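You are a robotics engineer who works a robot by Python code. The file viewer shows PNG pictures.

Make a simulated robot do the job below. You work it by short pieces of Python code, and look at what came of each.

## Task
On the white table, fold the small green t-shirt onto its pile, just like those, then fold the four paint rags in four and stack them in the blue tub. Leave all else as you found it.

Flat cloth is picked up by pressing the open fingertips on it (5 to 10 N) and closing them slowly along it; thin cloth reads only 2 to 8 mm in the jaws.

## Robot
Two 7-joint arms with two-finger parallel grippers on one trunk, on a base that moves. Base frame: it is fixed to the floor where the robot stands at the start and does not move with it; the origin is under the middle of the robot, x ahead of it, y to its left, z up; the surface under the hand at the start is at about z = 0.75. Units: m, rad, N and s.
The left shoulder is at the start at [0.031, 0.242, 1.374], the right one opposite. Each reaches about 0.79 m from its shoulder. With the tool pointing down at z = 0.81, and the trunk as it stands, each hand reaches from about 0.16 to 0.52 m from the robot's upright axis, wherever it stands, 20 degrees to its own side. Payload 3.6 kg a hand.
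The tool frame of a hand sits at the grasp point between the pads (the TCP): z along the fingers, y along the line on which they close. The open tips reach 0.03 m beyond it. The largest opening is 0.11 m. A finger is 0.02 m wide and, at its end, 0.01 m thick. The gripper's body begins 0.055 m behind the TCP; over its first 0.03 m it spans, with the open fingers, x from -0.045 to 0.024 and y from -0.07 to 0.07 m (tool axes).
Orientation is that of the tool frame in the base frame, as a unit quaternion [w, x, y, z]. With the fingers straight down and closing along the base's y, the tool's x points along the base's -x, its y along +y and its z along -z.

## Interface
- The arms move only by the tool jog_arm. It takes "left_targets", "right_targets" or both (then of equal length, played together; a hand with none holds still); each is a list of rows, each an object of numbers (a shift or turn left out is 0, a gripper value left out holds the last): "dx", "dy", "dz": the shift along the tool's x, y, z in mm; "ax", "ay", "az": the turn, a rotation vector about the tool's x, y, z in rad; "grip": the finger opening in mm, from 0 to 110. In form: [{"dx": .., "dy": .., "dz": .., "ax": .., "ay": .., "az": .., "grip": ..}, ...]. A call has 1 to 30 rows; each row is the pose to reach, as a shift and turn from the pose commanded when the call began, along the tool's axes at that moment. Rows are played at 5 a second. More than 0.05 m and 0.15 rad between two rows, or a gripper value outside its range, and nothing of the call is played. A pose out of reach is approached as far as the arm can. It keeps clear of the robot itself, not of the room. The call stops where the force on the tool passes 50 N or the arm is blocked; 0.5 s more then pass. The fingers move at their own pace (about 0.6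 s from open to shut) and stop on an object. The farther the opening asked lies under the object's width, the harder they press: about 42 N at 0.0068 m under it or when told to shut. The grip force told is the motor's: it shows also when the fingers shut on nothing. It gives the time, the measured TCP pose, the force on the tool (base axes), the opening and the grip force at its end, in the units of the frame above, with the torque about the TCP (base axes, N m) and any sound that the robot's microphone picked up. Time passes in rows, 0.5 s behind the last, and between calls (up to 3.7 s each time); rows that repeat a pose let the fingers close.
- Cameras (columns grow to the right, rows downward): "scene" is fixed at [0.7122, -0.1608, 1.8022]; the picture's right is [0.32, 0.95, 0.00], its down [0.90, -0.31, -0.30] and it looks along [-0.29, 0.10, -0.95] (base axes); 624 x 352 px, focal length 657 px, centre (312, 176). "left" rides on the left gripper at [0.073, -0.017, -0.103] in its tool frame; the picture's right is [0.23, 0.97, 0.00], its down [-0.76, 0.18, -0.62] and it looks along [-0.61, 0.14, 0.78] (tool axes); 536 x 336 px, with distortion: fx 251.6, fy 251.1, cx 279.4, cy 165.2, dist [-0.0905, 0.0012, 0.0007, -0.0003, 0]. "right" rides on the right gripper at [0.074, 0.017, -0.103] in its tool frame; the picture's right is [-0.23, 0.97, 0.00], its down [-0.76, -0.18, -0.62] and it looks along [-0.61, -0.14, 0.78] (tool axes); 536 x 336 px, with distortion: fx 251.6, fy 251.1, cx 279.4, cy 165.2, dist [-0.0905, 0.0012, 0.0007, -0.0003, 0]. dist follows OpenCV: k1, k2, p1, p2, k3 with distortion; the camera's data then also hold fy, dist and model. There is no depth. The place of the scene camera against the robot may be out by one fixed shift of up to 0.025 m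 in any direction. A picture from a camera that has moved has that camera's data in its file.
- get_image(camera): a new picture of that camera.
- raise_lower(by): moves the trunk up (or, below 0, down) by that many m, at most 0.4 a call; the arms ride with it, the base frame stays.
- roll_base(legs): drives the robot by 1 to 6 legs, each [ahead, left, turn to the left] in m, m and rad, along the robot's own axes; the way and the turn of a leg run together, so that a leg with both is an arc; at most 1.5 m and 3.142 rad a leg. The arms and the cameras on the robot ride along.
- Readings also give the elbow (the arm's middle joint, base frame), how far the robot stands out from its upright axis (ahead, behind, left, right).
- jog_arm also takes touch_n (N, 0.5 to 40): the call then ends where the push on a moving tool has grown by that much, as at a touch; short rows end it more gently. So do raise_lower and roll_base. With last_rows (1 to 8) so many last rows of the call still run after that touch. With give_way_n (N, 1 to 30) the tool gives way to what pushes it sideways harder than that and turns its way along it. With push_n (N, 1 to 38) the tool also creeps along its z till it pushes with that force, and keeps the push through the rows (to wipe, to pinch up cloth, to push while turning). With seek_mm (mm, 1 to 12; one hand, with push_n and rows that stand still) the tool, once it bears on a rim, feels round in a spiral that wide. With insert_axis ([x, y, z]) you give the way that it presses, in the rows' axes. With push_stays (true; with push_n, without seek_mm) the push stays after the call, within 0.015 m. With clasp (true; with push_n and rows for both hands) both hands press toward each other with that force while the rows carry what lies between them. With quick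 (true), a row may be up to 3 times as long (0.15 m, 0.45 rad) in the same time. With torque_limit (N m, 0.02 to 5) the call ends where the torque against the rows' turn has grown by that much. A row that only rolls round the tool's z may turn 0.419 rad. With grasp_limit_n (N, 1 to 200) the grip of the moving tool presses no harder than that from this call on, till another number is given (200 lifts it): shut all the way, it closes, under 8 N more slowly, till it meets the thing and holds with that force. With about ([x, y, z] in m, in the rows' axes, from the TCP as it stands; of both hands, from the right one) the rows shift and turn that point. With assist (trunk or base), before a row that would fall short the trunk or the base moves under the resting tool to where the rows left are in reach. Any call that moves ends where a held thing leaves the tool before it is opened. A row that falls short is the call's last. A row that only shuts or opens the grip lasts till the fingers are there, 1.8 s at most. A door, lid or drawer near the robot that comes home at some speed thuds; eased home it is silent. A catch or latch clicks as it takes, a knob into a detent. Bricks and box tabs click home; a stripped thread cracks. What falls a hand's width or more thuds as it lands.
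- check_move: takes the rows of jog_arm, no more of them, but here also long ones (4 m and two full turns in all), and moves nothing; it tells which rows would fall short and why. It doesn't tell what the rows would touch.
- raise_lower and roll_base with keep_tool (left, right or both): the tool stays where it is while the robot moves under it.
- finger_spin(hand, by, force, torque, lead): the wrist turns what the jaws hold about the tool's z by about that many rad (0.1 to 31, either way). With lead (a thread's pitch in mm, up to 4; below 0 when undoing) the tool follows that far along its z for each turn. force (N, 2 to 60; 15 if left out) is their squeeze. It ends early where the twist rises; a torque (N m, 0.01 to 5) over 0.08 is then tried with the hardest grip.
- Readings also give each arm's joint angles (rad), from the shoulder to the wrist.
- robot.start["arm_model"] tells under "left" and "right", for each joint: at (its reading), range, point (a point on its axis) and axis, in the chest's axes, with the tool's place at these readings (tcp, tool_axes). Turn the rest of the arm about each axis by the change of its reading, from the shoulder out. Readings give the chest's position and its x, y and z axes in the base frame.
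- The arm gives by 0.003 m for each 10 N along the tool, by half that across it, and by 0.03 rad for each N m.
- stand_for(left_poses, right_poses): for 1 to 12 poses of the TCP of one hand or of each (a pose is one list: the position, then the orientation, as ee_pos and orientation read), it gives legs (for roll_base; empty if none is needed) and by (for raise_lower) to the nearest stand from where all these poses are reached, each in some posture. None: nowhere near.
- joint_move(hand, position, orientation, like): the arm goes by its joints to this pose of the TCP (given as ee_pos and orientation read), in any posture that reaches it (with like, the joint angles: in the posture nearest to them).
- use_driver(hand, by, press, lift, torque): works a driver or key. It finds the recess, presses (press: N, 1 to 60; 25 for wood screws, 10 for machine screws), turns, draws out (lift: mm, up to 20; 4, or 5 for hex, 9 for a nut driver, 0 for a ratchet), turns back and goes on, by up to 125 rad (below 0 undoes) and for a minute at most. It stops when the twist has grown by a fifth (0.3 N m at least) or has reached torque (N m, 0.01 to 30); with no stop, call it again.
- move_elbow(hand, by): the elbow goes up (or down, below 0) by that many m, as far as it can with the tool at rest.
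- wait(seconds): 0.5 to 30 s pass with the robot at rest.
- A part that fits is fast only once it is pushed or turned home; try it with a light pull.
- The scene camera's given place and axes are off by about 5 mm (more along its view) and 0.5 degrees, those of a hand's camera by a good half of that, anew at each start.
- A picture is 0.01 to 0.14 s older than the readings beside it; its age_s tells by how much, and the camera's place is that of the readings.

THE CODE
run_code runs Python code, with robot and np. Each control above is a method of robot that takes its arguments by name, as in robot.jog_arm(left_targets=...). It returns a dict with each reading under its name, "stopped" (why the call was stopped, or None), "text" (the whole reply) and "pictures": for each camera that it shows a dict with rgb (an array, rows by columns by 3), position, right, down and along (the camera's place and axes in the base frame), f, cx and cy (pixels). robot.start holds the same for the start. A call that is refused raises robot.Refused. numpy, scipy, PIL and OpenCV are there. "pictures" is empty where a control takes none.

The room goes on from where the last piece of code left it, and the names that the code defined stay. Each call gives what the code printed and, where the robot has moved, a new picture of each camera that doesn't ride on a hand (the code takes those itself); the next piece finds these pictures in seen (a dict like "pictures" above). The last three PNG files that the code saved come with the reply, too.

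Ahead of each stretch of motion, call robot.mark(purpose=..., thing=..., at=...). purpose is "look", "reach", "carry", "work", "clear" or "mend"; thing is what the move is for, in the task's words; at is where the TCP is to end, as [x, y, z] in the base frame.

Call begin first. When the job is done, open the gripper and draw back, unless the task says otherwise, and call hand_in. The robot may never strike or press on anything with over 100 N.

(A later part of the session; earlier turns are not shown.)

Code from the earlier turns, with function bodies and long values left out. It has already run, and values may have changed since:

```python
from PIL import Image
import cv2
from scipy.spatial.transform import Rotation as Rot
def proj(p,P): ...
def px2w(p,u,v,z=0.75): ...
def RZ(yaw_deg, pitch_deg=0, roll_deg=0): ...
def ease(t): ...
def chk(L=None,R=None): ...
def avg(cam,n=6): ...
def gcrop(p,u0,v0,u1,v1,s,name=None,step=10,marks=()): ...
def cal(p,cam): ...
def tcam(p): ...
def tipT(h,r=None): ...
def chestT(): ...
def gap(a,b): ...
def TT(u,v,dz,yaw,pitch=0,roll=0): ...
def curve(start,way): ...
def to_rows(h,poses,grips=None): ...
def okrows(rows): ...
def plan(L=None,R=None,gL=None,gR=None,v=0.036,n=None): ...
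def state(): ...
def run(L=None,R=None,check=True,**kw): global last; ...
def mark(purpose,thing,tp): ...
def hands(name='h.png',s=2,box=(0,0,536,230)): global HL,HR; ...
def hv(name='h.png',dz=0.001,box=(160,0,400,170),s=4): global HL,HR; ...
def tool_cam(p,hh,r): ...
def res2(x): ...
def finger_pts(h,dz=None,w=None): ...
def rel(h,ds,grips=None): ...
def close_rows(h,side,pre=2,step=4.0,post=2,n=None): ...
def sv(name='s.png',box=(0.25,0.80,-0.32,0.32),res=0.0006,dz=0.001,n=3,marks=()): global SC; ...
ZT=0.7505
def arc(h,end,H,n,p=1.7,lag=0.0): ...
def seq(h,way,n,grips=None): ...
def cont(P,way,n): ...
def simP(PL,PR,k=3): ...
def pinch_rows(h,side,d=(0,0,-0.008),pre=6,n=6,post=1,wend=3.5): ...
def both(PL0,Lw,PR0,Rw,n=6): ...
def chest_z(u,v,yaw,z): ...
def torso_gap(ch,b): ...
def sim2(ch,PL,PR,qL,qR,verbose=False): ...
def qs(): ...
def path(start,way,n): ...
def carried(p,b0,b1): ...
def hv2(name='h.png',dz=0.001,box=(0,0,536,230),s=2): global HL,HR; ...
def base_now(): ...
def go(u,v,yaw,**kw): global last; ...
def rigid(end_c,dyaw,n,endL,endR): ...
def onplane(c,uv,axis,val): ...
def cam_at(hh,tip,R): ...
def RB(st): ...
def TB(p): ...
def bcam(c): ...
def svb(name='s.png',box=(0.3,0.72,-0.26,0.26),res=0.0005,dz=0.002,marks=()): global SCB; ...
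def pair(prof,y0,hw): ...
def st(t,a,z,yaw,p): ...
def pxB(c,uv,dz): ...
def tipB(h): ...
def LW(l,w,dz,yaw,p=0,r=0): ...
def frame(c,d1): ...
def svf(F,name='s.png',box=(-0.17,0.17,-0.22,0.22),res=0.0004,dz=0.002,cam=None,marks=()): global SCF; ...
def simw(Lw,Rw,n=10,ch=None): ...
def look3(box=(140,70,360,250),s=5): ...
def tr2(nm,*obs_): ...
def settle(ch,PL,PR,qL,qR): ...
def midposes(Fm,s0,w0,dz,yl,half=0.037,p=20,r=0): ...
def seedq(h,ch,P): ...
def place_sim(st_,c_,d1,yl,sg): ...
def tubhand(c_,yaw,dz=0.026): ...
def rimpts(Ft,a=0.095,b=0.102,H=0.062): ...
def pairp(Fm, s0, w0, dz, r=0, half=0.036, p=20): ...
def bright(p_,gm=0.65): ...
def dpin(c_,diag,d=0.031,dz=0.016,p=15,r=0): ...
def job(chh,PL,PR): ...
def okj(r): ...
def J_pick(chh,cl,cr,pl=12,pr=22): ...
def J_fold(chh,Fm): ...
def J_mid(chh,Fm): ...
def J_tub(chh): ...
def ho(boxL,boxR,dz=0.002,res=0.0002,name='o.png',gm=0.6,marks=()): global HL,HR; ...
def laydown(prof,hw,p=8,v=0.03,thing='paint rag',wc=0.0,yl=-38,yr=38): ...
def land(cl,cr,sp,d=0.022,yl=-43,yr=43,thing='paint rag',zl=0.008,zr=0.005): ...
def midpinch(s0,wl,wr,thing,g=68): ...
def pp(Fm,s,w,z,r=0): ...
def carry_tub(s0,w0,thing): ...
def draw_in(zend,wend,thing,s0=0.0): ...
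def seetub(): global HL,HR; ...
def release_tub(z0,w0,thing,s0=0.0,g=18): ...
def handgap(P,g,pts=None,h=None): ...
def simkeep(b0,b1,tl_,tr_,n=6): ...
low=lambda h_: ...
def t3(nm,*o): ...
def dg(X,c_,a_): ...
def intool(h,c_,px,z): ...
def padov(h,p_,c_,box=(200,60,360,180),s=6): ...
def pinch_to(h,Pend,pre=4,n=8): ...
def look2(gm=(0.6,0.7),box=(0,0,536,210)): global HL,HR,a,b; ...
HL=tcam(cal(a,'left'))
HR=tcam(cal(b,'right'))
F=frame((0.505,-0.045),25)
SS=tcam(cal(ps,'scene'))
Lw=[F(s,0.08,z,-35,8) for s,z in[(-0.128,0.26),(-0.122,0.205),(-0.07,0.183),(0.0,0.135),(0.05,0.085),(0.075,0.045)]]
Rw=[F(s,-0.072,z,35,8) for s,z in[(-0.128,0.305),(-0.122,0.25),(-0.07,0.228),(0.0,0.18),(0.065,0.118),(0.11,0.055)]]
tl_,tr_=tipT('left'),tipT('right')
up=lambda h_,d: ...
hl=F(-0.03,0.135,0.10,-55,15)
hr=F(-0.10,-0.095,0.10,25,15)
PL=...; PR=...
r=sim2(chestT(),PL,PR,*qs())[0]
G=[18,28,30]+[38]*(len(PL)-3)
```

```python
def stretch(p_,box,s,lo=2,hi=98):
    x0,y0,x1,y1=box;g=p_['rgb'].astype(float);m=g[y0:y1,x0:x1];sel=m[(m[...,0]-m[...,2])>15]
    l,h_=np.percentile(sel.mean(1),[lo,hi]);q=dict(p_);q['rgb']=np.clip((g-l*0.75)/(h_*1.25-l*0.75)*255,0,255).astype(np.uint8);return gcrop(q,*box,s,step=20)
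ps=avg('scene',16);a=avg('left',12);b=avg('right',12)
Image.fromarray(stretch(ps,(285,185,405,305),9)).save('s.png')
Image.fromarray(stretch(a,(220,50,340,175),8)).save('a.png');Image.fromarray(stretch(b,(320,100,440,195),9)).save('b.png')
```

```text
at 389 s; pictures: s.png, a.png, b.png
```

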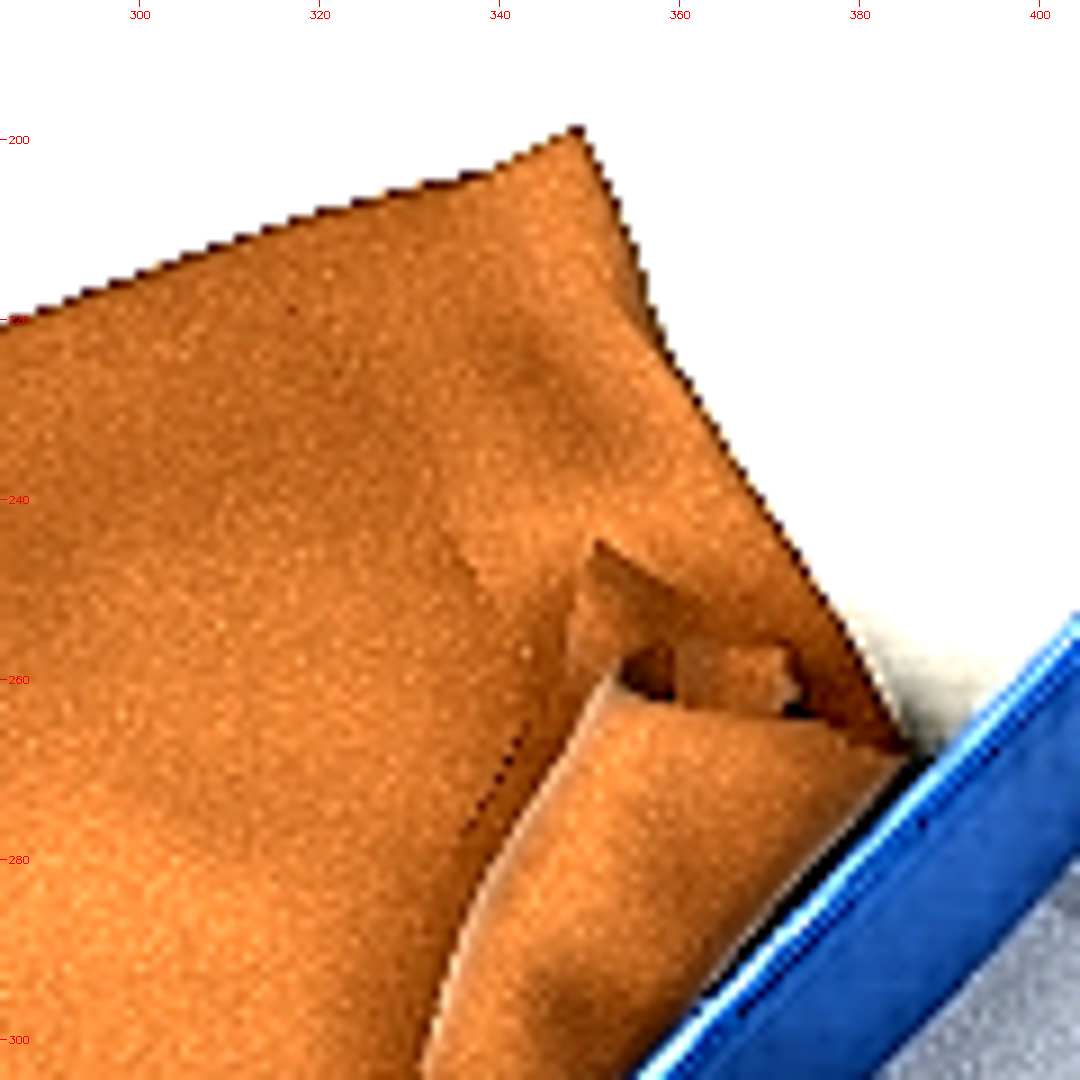

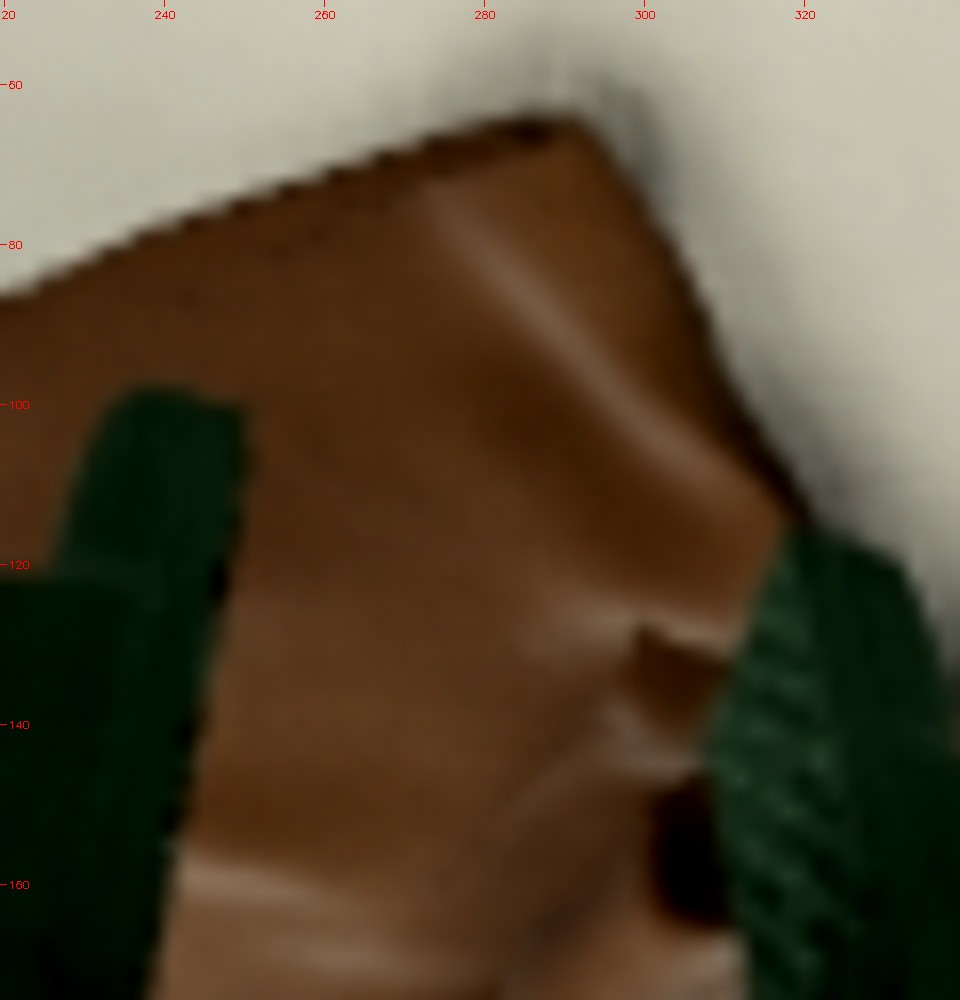

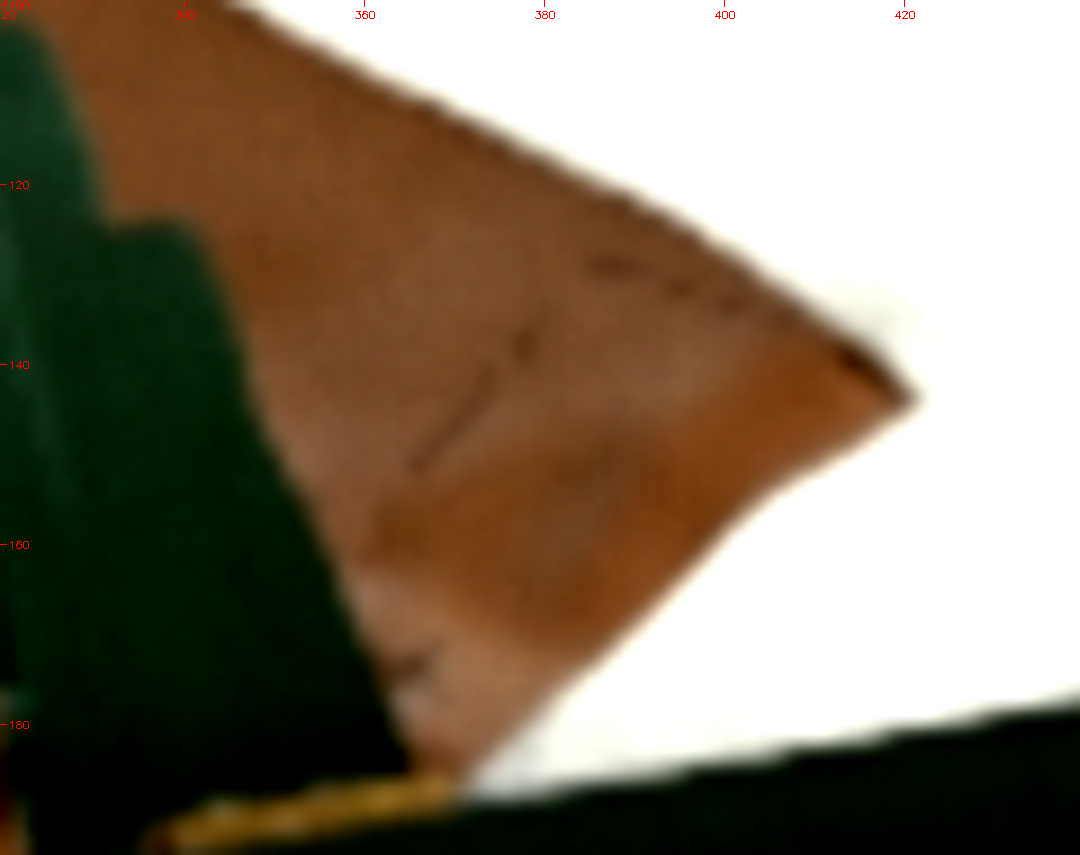

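```python
SS=tcam(cal(ps,'scene'));HL=tcam(cal(a,'left'));HR=tcam(cal(b,'right'))
f_=lambda c_,x,y,z=0.003:F.inv(px2w(c_,x,y,ZT+z)).round(4)
print('R: LB',f_(HR,382,128.5),'side',f_(HR,366,151),'near',f_(HR,402,133),'fold',f_(HR,421,144),'RB',f_(HR,307,72,0.002))
print('S: LB',f_(SS,317,219),'side',f_(SS,334,244),f_(SS,339,252),'fold',f_(SS,349,198),'RB',f_(SS,237,232,0.002))
print('L: ',f_(HL,243,87),f_(HL,260,80),f_(HL,272,73,0.006),'fold',f_(HL,291,64),'RB',f_(HL,141,115,0.002))
Image.fromarray(stretch(a,(200,55,320,135),9,2,90)).save('a.png')
```

```text
R: LB [-0.0249  0.0548] side [0.0177 0.0557] near [-0.0225  0.0852] fold [-0.0084  0.1255] RB [-0.0799 -0.0576]
S: LB [-0.0158  0.062 ] side [0.0341 0.0601] [0.0494 0.0589] fold [-0.0139  0.126 ] RB [-0.0744 -0.0567]
L:  [-0.0232  0.0733] [-0.0178  0.092 ] [-0.0171  0.1076] fold [-0.0114  0.1255] RB [-0.0774 -0.0482]
at 389 s; pictures: a.png
```

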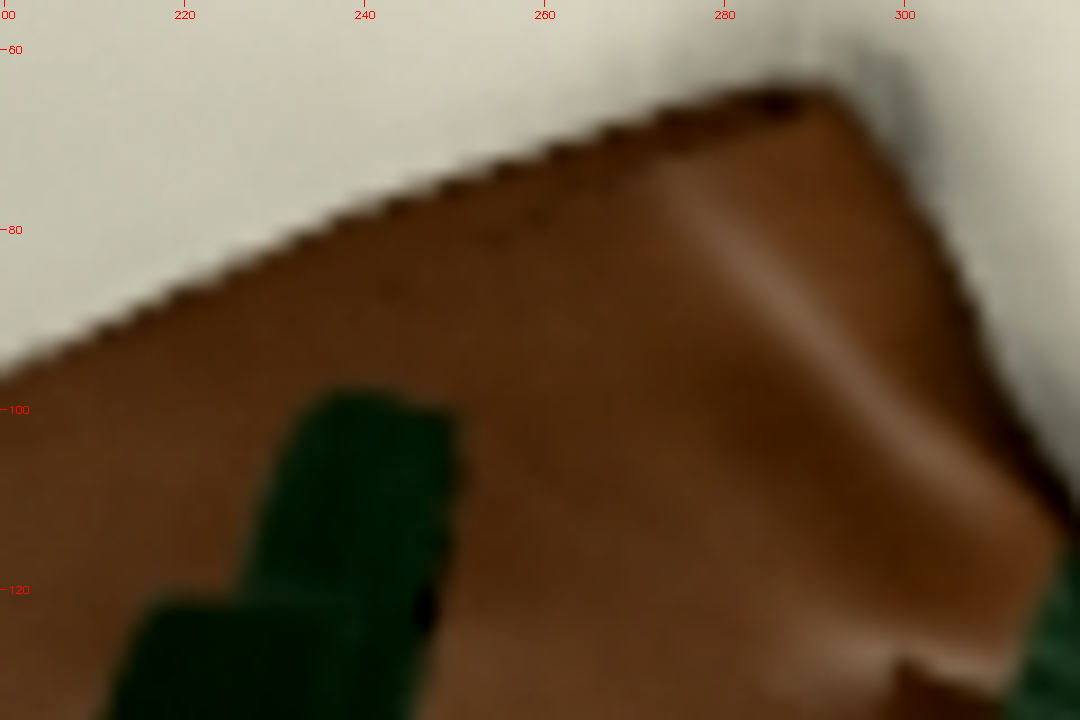

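```python
def fpin(c_,diag,d,dz,p): 
    a_=np.radians(diag);return F(c_[0]+d*np.cos(a_),c_[1]+d*np.sin(a_),dz,diag,p)
hl=fpin((-0.025,0.06),41,0.027,0.017,8)
Lw=[F(-0.012,0.10,0.06,10,10),hl]
r=sim2(chestT(),path(tipT('left'),Lw,12),[tipT('right')]*12,*qs());print(r)
if r[0]['gap']>0.02:
    mark('mend','brown paint rag',hl)
    run(*plan(Lw,None,gL=33,v=0.036))
    a=avg('left',10);HL=tcam(cal(a,'left'));im_=stretch(a,(200,30,380,170),6,2,90)
    for m in proj(HL,finger_pts('left',0.003)): cv2.circle(im_,(int((m[0]-200+.5)*6),int((m[1]-30+.5)*6)),3,(255,255,0),-1)
    Image.fromarray(im_).save('a.png')
```

```text
({'e': 0.014, 'gap': 0.068, 'vmax': 0.444, 'tg': 0.054, 'zmin': 0.936, 'lim': 0.0, 'umax': 0.586}, array([ 2.26705498, -0.40143   , -2.54571913,  1.6198467 ,  2.5301473 ,
       -0.78547425,  3.00197   ]), array([ 1.20154509,  0.93953811, -1.0088851 ,  2.02559615,  1.94124212,
       -1.84247368,  0.31147065]))
t=392.4 stop None []
  left tip [0.4685 0.0228 0.7678] dz 0.0173 F [ 0.3 -0.1  0. ] w 33.6 q [ 2.28 -0.41 -2.56  1.62  2.59 -0.76  2.99] elb [0.45 0.16 1.22]
  right tip [ 0.4547 -0.1735  0.8512] dz 0.1007 F [-0.2 -0.1 -0.1] w 37.4 q [ 1.21  0.94 -1.01  2.03  1.95 -1.85  0.32] elb [ 0.17 -0.35  1.01]
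at 392 s; pictures: scene, a.png
```

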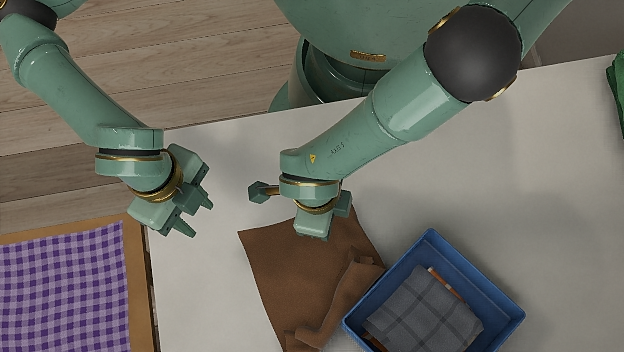

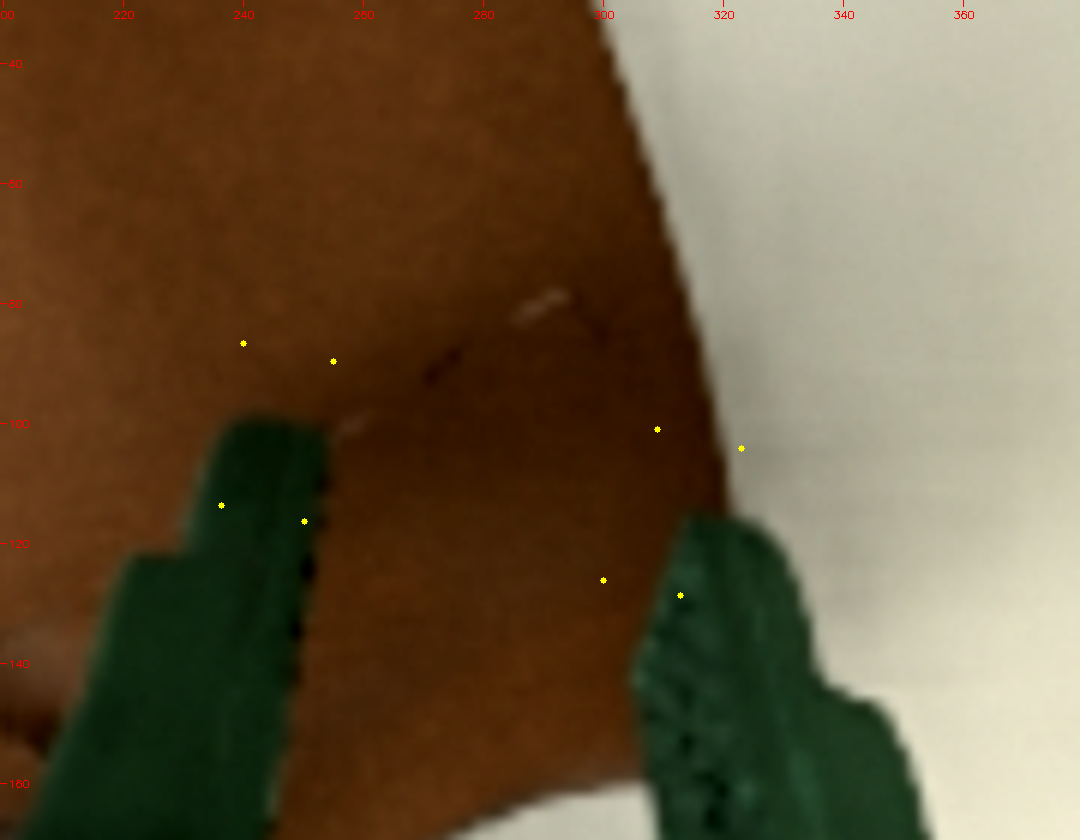

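```python
print(intool('left',HL,(293,78),0.003),intool('left',HL,(255,102),0.003),intool('left',HL,(301,87),0.003))
cB=F.inv(px2w(HL,293,78,ZT+0.003));print(cB)
pin=fpin(cB,41,0.027,0.007,8)
print(chk(to_rows('left',[pin]),None))
ax=np.r_[F.e1,0]
def lean(P,ang,dyaw=0): return (P[0],Rot.from_rotvec(ax*np.radians(-ang))*Rot.from_euler('z',dyaw,degrees=True)*P[1])
way=[lean((F(0.0,0.092,0.035)[0],pin[1]),8),lean((F(0.004,0.13,0.05)[0],pin[1]),25),lean((F(0.01,0.165,0.036)[0],pin[1]),40),lean((F(0.012,0.186,0.022)[0],pin[1]),46)]
PL=path(pin,way,10);print(sim2(chestT(),[pin]+PL,[tipT('right')]*11,*qs()),min(handgap(p_,24,h='left') for p_ in PL));print(chk(to_rows('left',[pin]+PL),None), way[-1][1].apply([0,0,1]).round(2))
```

```text
(-0.0224, 0.0032) (-0.0015, -0.0155) (-0.018, 0.0092)
[-0.02351299  0.06475834]
left hand would fall short: row 1 (row 1: joint 2, 3, 7 at its end (1 is at the shoulder); short by 0.013 m and 0.035 rad; another posture of the arm reaches the last pose; with assist the robot looks for a place from which the rows are in reach)
({'e': 0.106, 'gap': 0.07, 'vmax': 0.51, 'tg': 0.038, 'zmin': 0.888, 'lim': 0.0, 'umax': 0.619}, array([ 1.50815777,  0.63040474, -2.18093162,  2.50486296,  2.73704959,
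        1.55231   ,  0.18658319]), array([ 1.20598075,  0.93688668, -1.01186931,  2.02338188,  1.94559831,
       -1.84901864,  0.31596046])) 0.066
left hand would fall short: row 1, 2, 3, 4, 5, 6, 7, 8, 9, 10, 11 (row 1: joint 2, 3, 7 at its end (1 is at the shoulder); short by 0.013 m and 0.035 rad; another posture of the arm reaches the last pose; with assist the robot looks for a place from which the rows are in reach) [ 0.37 -0.54 -0.75]
at 392 s; pictures: scene
```

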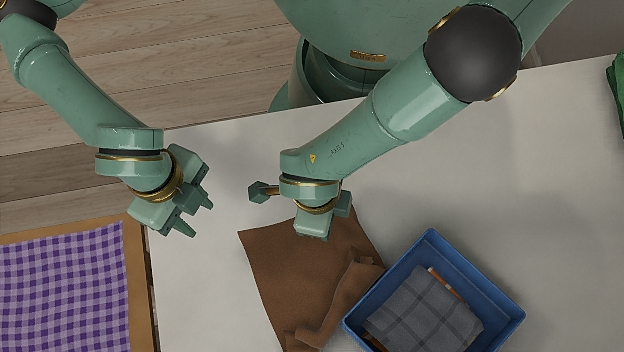

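```python
def flipway(pin,dy=0):
    return [lean((F(0.0,0.095,0.035)[0],pin[1]),8),lean((F(0.004,0.133,0.05)[0],pin[1]),25,dy*0.3),lean((F(0.01,0.168,0.036)[0],pin[1]),40,dy*0.7),lean((F(0.012,0.188,0.022)[0],pin[1]),46,dy)]
ctr=fpin(cB,41,0.027,0.007,0)[0]
for yw,pt in((25,0),(15,0),(15,-8),(0,0),(-139,0),(-139,-8),(-120,0)):
    pin=(ctr,RZ(F.d1+yw,pt));hov=(ctr+[0,0,0.012],pin[1])
    PL=path(tipT('left'),[hov],20)+[pin]+path(pin,flipway(pin),10)
    r=sim2(chestT(),PL[20:21],[tipT('right')],sim2(chestT(),PL[:20],None,*qs())[1],qs()[1]);r2=sim2(chestT(),PL[21:],[tipT('right')]*10,r[1],r[2])
    print(yw,pt,r[0],r[1].round(2),'\n     ',r2[0],r2[1].round(2),min(handgap(p_,24,h='left') for p_ in PL))
```

```text
25 0 {'e': 0.0, 'gap': 0.094, 'vmax': 0.443, 'tg': 0.098, 'zmin': 0.928, 'lim': 0.058, 'umax': 0.557} [ 2.16 -0.19 -2.44  1.72  2.18 -0.74  2.94] 
      {'e': 0.087, 'gap': 0.103, 'vmax': 0.547, 'tg': 0.048, 'zmin': 0.875, 'lim': 0.0, 'umax': 0.617} [ 1.51  0.75 -2.24  2.49  2.67  1.28  0.02] 0.065
15 0 {'e': 0.0, 'gap': 0.102, 'vmax': 0.443, 'tg': 0.11, 'zmin': 0.928, 'lim': 0.121, 'umax': 0.577} [ 2.07 -0.1  -2.34  1.72  2.06 -0.89  2.88] 
      {'e': 0.074, 'gap': 0.112, 'vmax': 0.573, 'tg': 0.028, 'zmin': 0.741, 'lim': 0.0, 'umax': 0.623} [-0.07  0.43 -0.53  2.49  0.67 -1.43  2.2 ] 0.071
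15 -8 {'e': 0.0, 'gap': 0.112, 'vmax': 0.443, 'tg': 0.126, 'zmin': 0.925, 'lim': 0.255, 'umax': 0.596} [ 2.02  0.02 -2.3   1.73  2.07 -0.83  2.75] 
      {'e': 0.029, 'gap': 0.124, 'vmax': 0.536, 'tg': 0.073, 'zmin': 0.741, 'lim': 0.0, 'umax': 0.622} [-0.15  0.24 -0.28  2.45  0.99 -1.52  1.88] 0.058
0 0 {'e': 0.0, 'gap': 0.117, 'vmax': 0.443, 'tg': 0.12, 'zmin': 0.928, 'lim': 0.299, 'umax': 0.592} [ 1.98 -0.02 -2.23  1.72  1.98 -1.05  2.7 ] 
      {'e': 0.01, 'gap': 0.128, 'vmax': 0.597, 'tg': 0.072, 'zmin': 0.753, 'lim': 0.0, 'umax': 0.623} [ 0.04  0.58 -0.66  2.49  0.62 -1.37  2.12] 0.075
-139 0 {'e': 0.0, 'gap': 0.123, 'vmax': 0.443, 'tg': 0.137, 'zmin': 0.928, 'lim': 0.49, 'umax': 0.608} [ 1.66  0.15 -1.87  1.72  1.84 -1.52  0.43] 
      {'e': 0.0, 'gap': 0.144, 'vmax': 0.577, 'tg': 0.083, 'zmin': 0.875, 'lim': 0.019, 'umax': 0.623} [ 1.3   0.84 -2.01  2.49  0.29 -1.25  0.8 ] 0.066
-139 -8 {'e': 0.0, 'gap': 0.093, 'vmax': 0.443, 'tg': 0.125, 'zmin': 0.925, 'lim': 0.467, 'umax': 0.596} [ 1.59  0.07 -1.8   1.63  1.91 -1.79  0.54] 
      {'e': 0.0, 'gap': 0.115, 'vmax': 0.541, 'tg': 0.065, 'zmin': 0.888, 'lim': 0.003, 'umax': 0.619} [ 1.31  0.72 -1.99  2.51  0.52 -1.57  0.91] 0.071
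-120 0 {'e': 0.0, 'gap': 0.123, 'vmax': 0.443, 'tg': 0.136, 'zmin': 0.928, 'lim': 0.49, 'umax': 0.608} [ 1.69  0.14 -1.9   1.72  1.85 -1.48  0.75] 
      {'e': 0.0, 'gap': 0.144, 'vmax': 0.573, 'tg': 0.083, 'zmin': 0.875, 'lim': 0.019, 'umax': 0.624} [ 1.34  0.83 -2.05  2.49  0.28 -1.26  1.16] 0.059
at 392 s; pictures: none, as the robot has not moved
```

```python
tp_,Rq=tipT('left');hi=tp_+np.array([0,0,0.008])
PL=[(hi,Rq*Rot.from_rotvec([0,0,0.1]))]+[(hi,Rq*Rot.from_rotvec([0,0,0.1+(np.pi-0.1)*(k+1)/8])) for k in range(8)]
pinL=(fpin(cB,41,0.027,0.007,0)[0],RZ(F.d1-139,-6));PL+=[(pinL[0]+[0,0,0.009],pinL[1])]
cRB=np.array([-0.0795,-0.0575]);hr=fpin(cRB,29,0.031,0.015,15)
PR=[tipT('right')]*3+[curve(tipT('right'),[hr])[0](ease((i+1)/7)) for i in range(7)]
r=sim2(chestT(),PL,PR,*qs());print(r)
L=to_rows('left',PL);R=to_rows('right',PR,[39]*10)
for k in range(2,9): 
    for key in('dx','dy','dz','ax','ay'): L[k][key]=L[1][key]
for key in('dx','dy','dz','ax','ay'): L[1][key]=L[0][key]=L[2][key]
print([round(l['az'],2) for l in L],{k:round(v,3) for k,v in L[-1].items()})
if r[0]['e']<0.003 and r[0]['gap']>0.02:
    mark('mend','brown paint rag',pinL)
    run(L,R)
    a=avg('left',10);HL=tcam(cal(a,'left'));im_=stretch(a,(200,30,380,170),6,2,90)
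    for m in proj(HL,finger_pts('left',0.003)): cv2.circle(im_,(int((m[0]-200+.5)*6),int((m[1]-30+.5)*6)),3,(255,255,0),-1)
    Image.fromarray(im_).save('a.png');hv2(dz=0.002,box=(160,30,400,180),s=3)
```

```text
({'e': 0.002, 'gap': 0.043, 'vmax': 0.443, 'tg': 0.077, 'zmin': 0.895, 'lim': 0.0, 'umax': 0.601}, array([ 1.63356208,  0.08809737, -1.81223333,  1.66561043,  1.91635814,
       -1.73040097,  0.51583053]), array([ 1.05557641,  0.71913111, -1.08867145,  1.92306369,  1.65912969,
       -1.74257733,  0.27389686]))
[0.1, 0.48, 0.86, 1.24, 1.62, 2.0, 2.38, 2.76, -3.14, 3.13] {'dx': -5.084, 'dy': 3.809, 'dz': 1.886, 'ax': 0.037, 'ay': -0.021, 'az': 3.133}
NOT RUN: left hand would fall short: row 9, 10 (row 9: joint 2, 3, 7 at its end (1 is at the shoulder); short by 0.002 m and 3.107 rad; another posture of the arm reaches the last pose; with assist the robot looks for a place from which the rows are in reach)
at 392 s; pictures: scene, a.png, h.png
```

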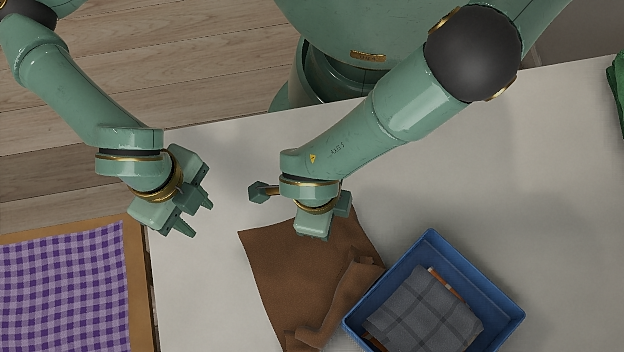

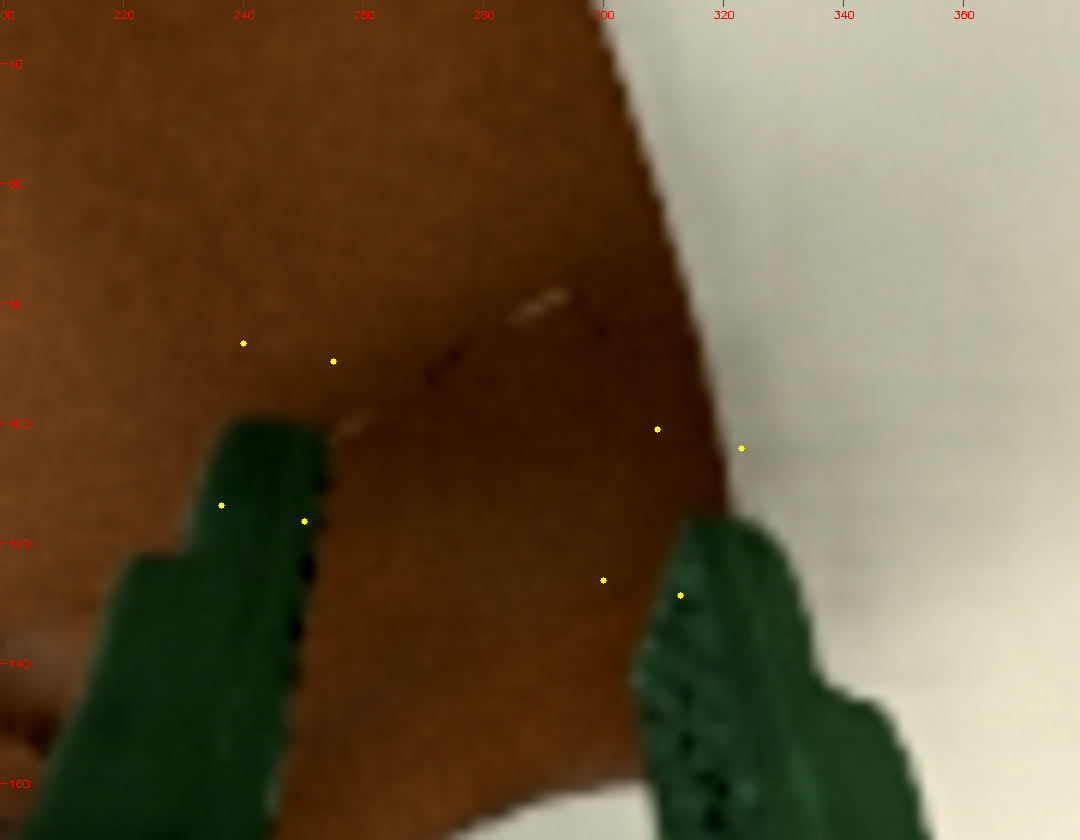

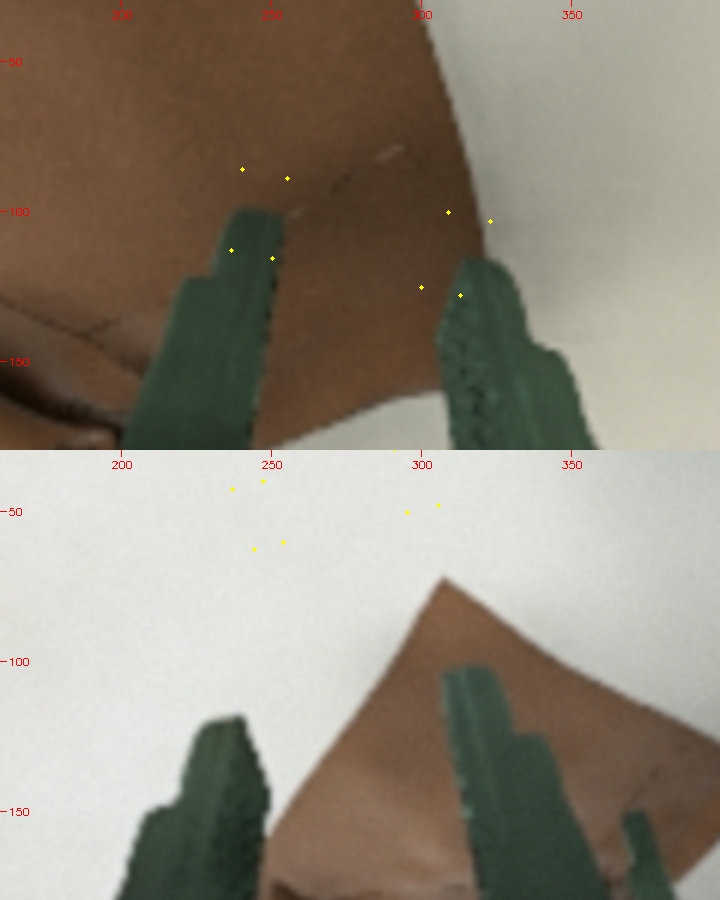

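```python
PL=[(hi,Rq*Rot.from_rotvec([0,0,0.1]))]+[(hi,Rq*Rot.from_rotvec([0,0,0.1+2.94*(k+1)/8])) for k in range(8)]
pinL=(fpin(cB,41,0.027,0.007,0)[0],RZ(F.d1-136,-6));PL+=[(pinL[0]+[0,0,0.009],pinL[1])]
L=to_rows('left',PL)
for k in range(9):
    for key in('dx','dy','dz','ax','ay'): L[k][key]=L[1][key] if key[0]=='d' else 0.0
print([round(l['az'],2) for l in L])
mark('mend','brown paint rag',pinL)
if run(L,R) is not None:
    a=avg('left',10);HL=tcam(cal(a,'left'));im_=stretch(a,(200,60,380,190),6,2,90)
    for m in proj(HL,finger_pts('left',0.003)): cv2.circle(im_,(int((m[0]-200+.5)*6),int((m[1]-60+.5)*6)),3,(255,255,0),-1)
    Image.fromarray(im_).save('a.png');hv2(dz=0.002,box=(160,30,400,180),s=3)
```

```text
[0.1, 0.47, 0.83, 1.2, 1.57, 1.94, 2.31, 2.67, 3.04, 3.08]
t=394.8 stop None []
  left tip [0.4662 0.0286 0.766 ] dz 0.0155 F [ 0.5 -0.4 -0.3] w 33.6 q [ 1.75  0.05 -1.95  1.67  1.95 -1.56  0.53] elb [0.54 0.26 1.09]
  right tip [ 0.4763 -0.1047  0.7648] dz 0.0143 F [-0.1 -0.2  0. ] w 37.4 q [ 1.06  0.72 -1.1   1.92  1.66 -1.74  0.28] elb [ 0.2  -0.31  0.96]
at 395 s; pictures: scene, a.png, h.png
```

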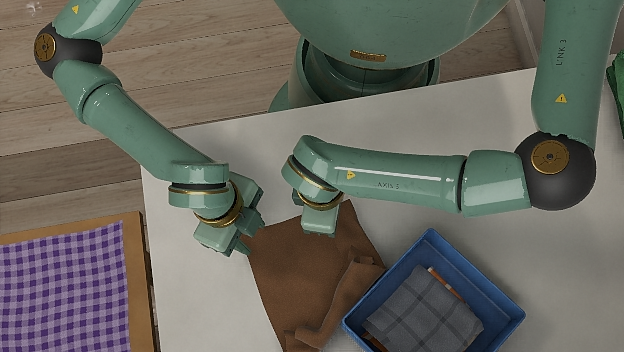

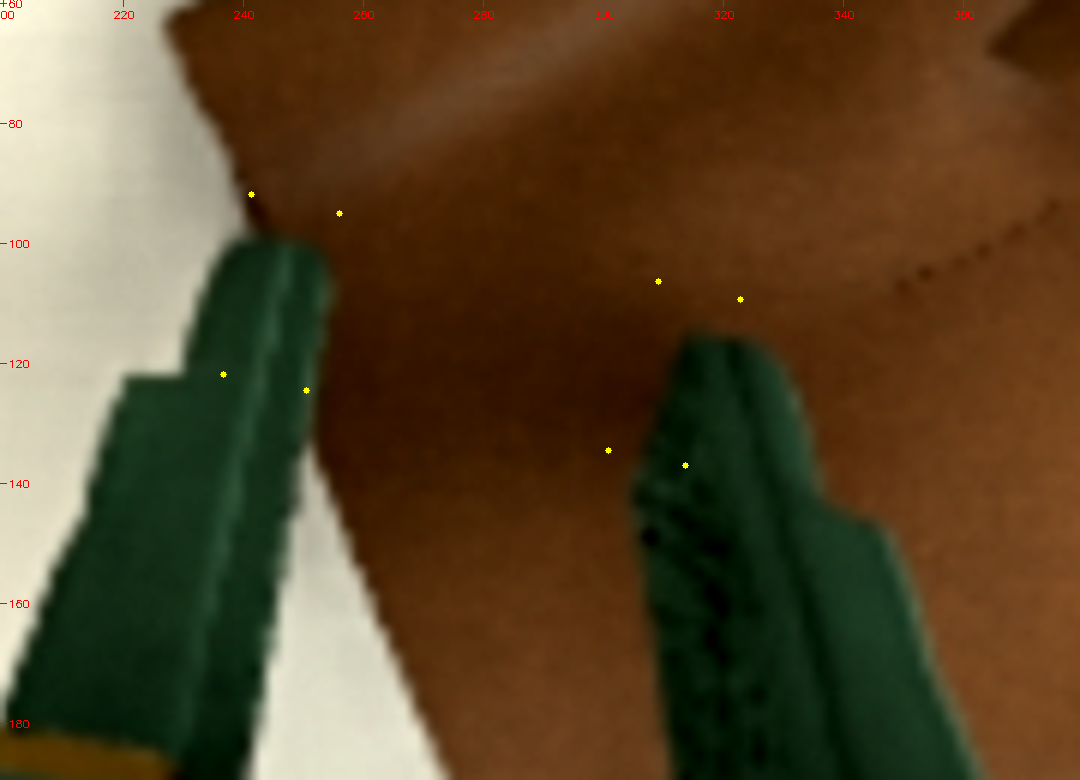

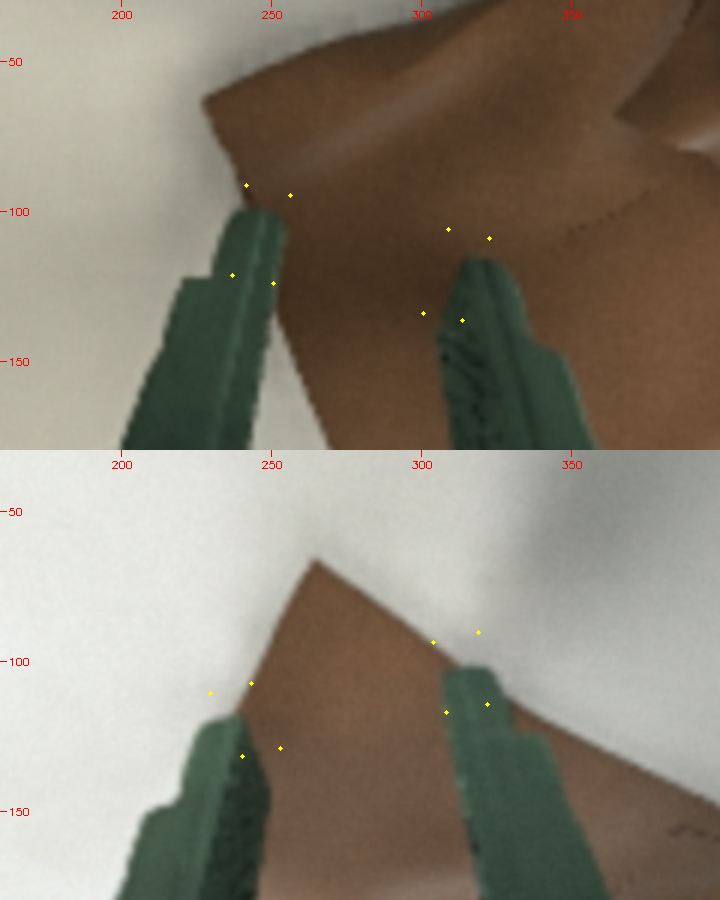

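```python
pl_=(fpin(cB,41,0.029,0.007,0)[0],RZ(F.d1-137,4));pr_=fpin(cRB,30,0.035,0.005,14)
run(pinch_to('left',pl_,5,7),pinch_to('right',pr_,5,7),push_n=6)
a=avg('left',10);Image.fromarray(stretch(a,(200,40,380,190),6,2,90)).save('a.png');hv2(dz=None,box=(160,30,400,180),s=3)
```

```text
t=402.5 stop None []
  left tip [0.4673 0.0303 0.7526] dz 0.0021 F [0.3 0.7 7.8] w 0.0 q [ 1.66  0.19 -1.89  1.75  1.78 -1.41  0.42] elb [0.55 0.31 1.06]
  right tip [ 0.4786 -0.1004  0.7514] dz 0.0009 F [-0.9 -0.3  4.8] w 2.9 q [ 1.04  0.69 -1.11  1.88  1.62 -1.72  0.24] elb [ 0.21 -0.31  0.95]
at 403 s; pictures: scene, a.png, h.png
```

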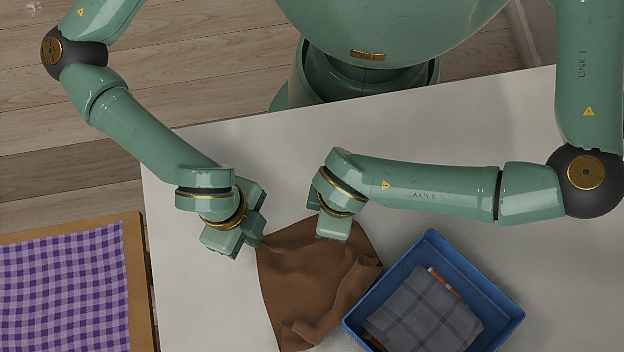

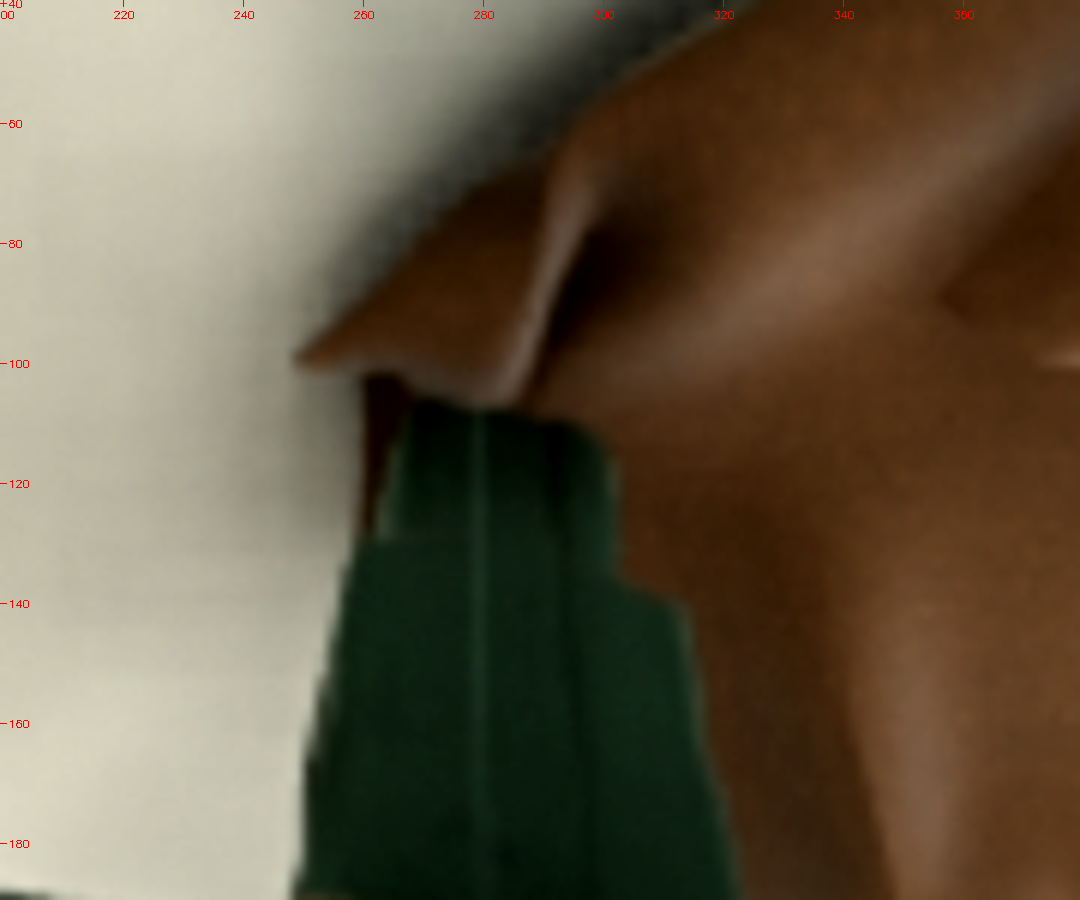

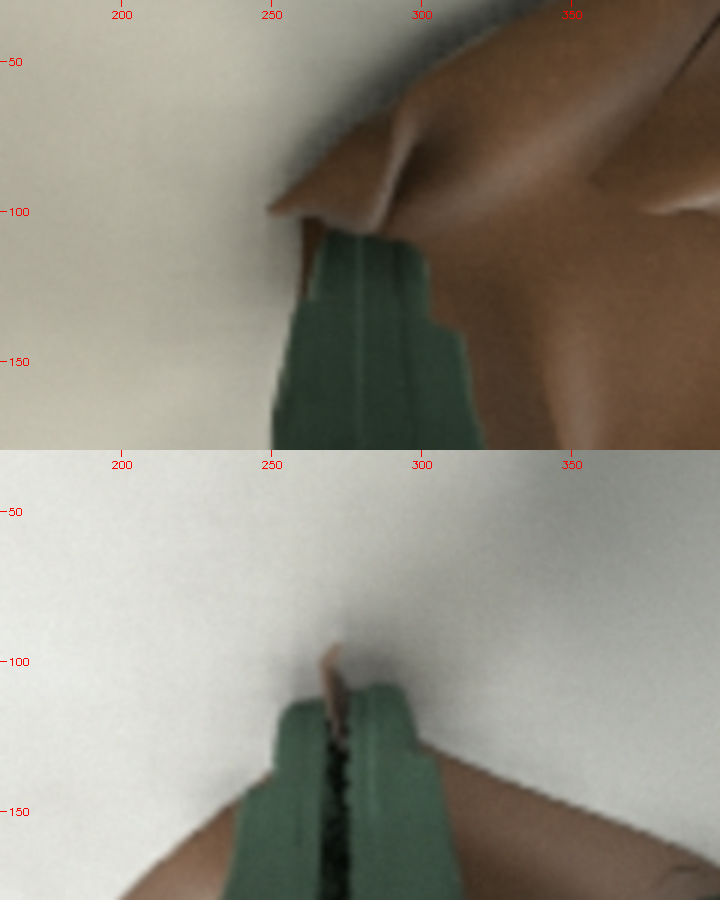

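```python
tp_,Rq=tipT('left')
PL=[(tp_+np.array([0,0,z]),Rq) for z in(0.012,0.028,0.038)]
run(to_rows('left',PL,[None,20,40]),None)
a=avg('left',12);HL=tcam(cal(a,'left'));Image.fromarray(stretch(a,(190,10,400,170),6,2,95)).save('a.png')
b=avg('right',12);HR=tcam(cal(b,'right'));Image.fromarray(stretch(b,(290,110,450,200),7,2,95)).save('b.png')
ps=avg('scene',12);SS=tcam(cal(ps,'scene'));Image.fromarray(stretch(ps,(240,190,400,320),7)).save('s.png')
```

```text
t=403.5 stop None []
  left tip [0.4676 0.0302 0.7885] dz 0.0380 F [ 0.4 -0.1 -0.6] w 40.6 q [ 1.74  0.21 -1.86  1.8   1.87 -1.45  0.44] elb [0.56 0.31 1.09]
  right tip [ 0.479  -0.1004  0.7514] dz 0.0009 F [-1.2 -0.3  5.7] w 2.9 q [ 1.04  0.69 -1.11  1.88  1.62 -1.72  0.24] elb [ 0.21 -0.31  0.95]
at 404 s; pictures: scene, a.png, b.png, s.png
```

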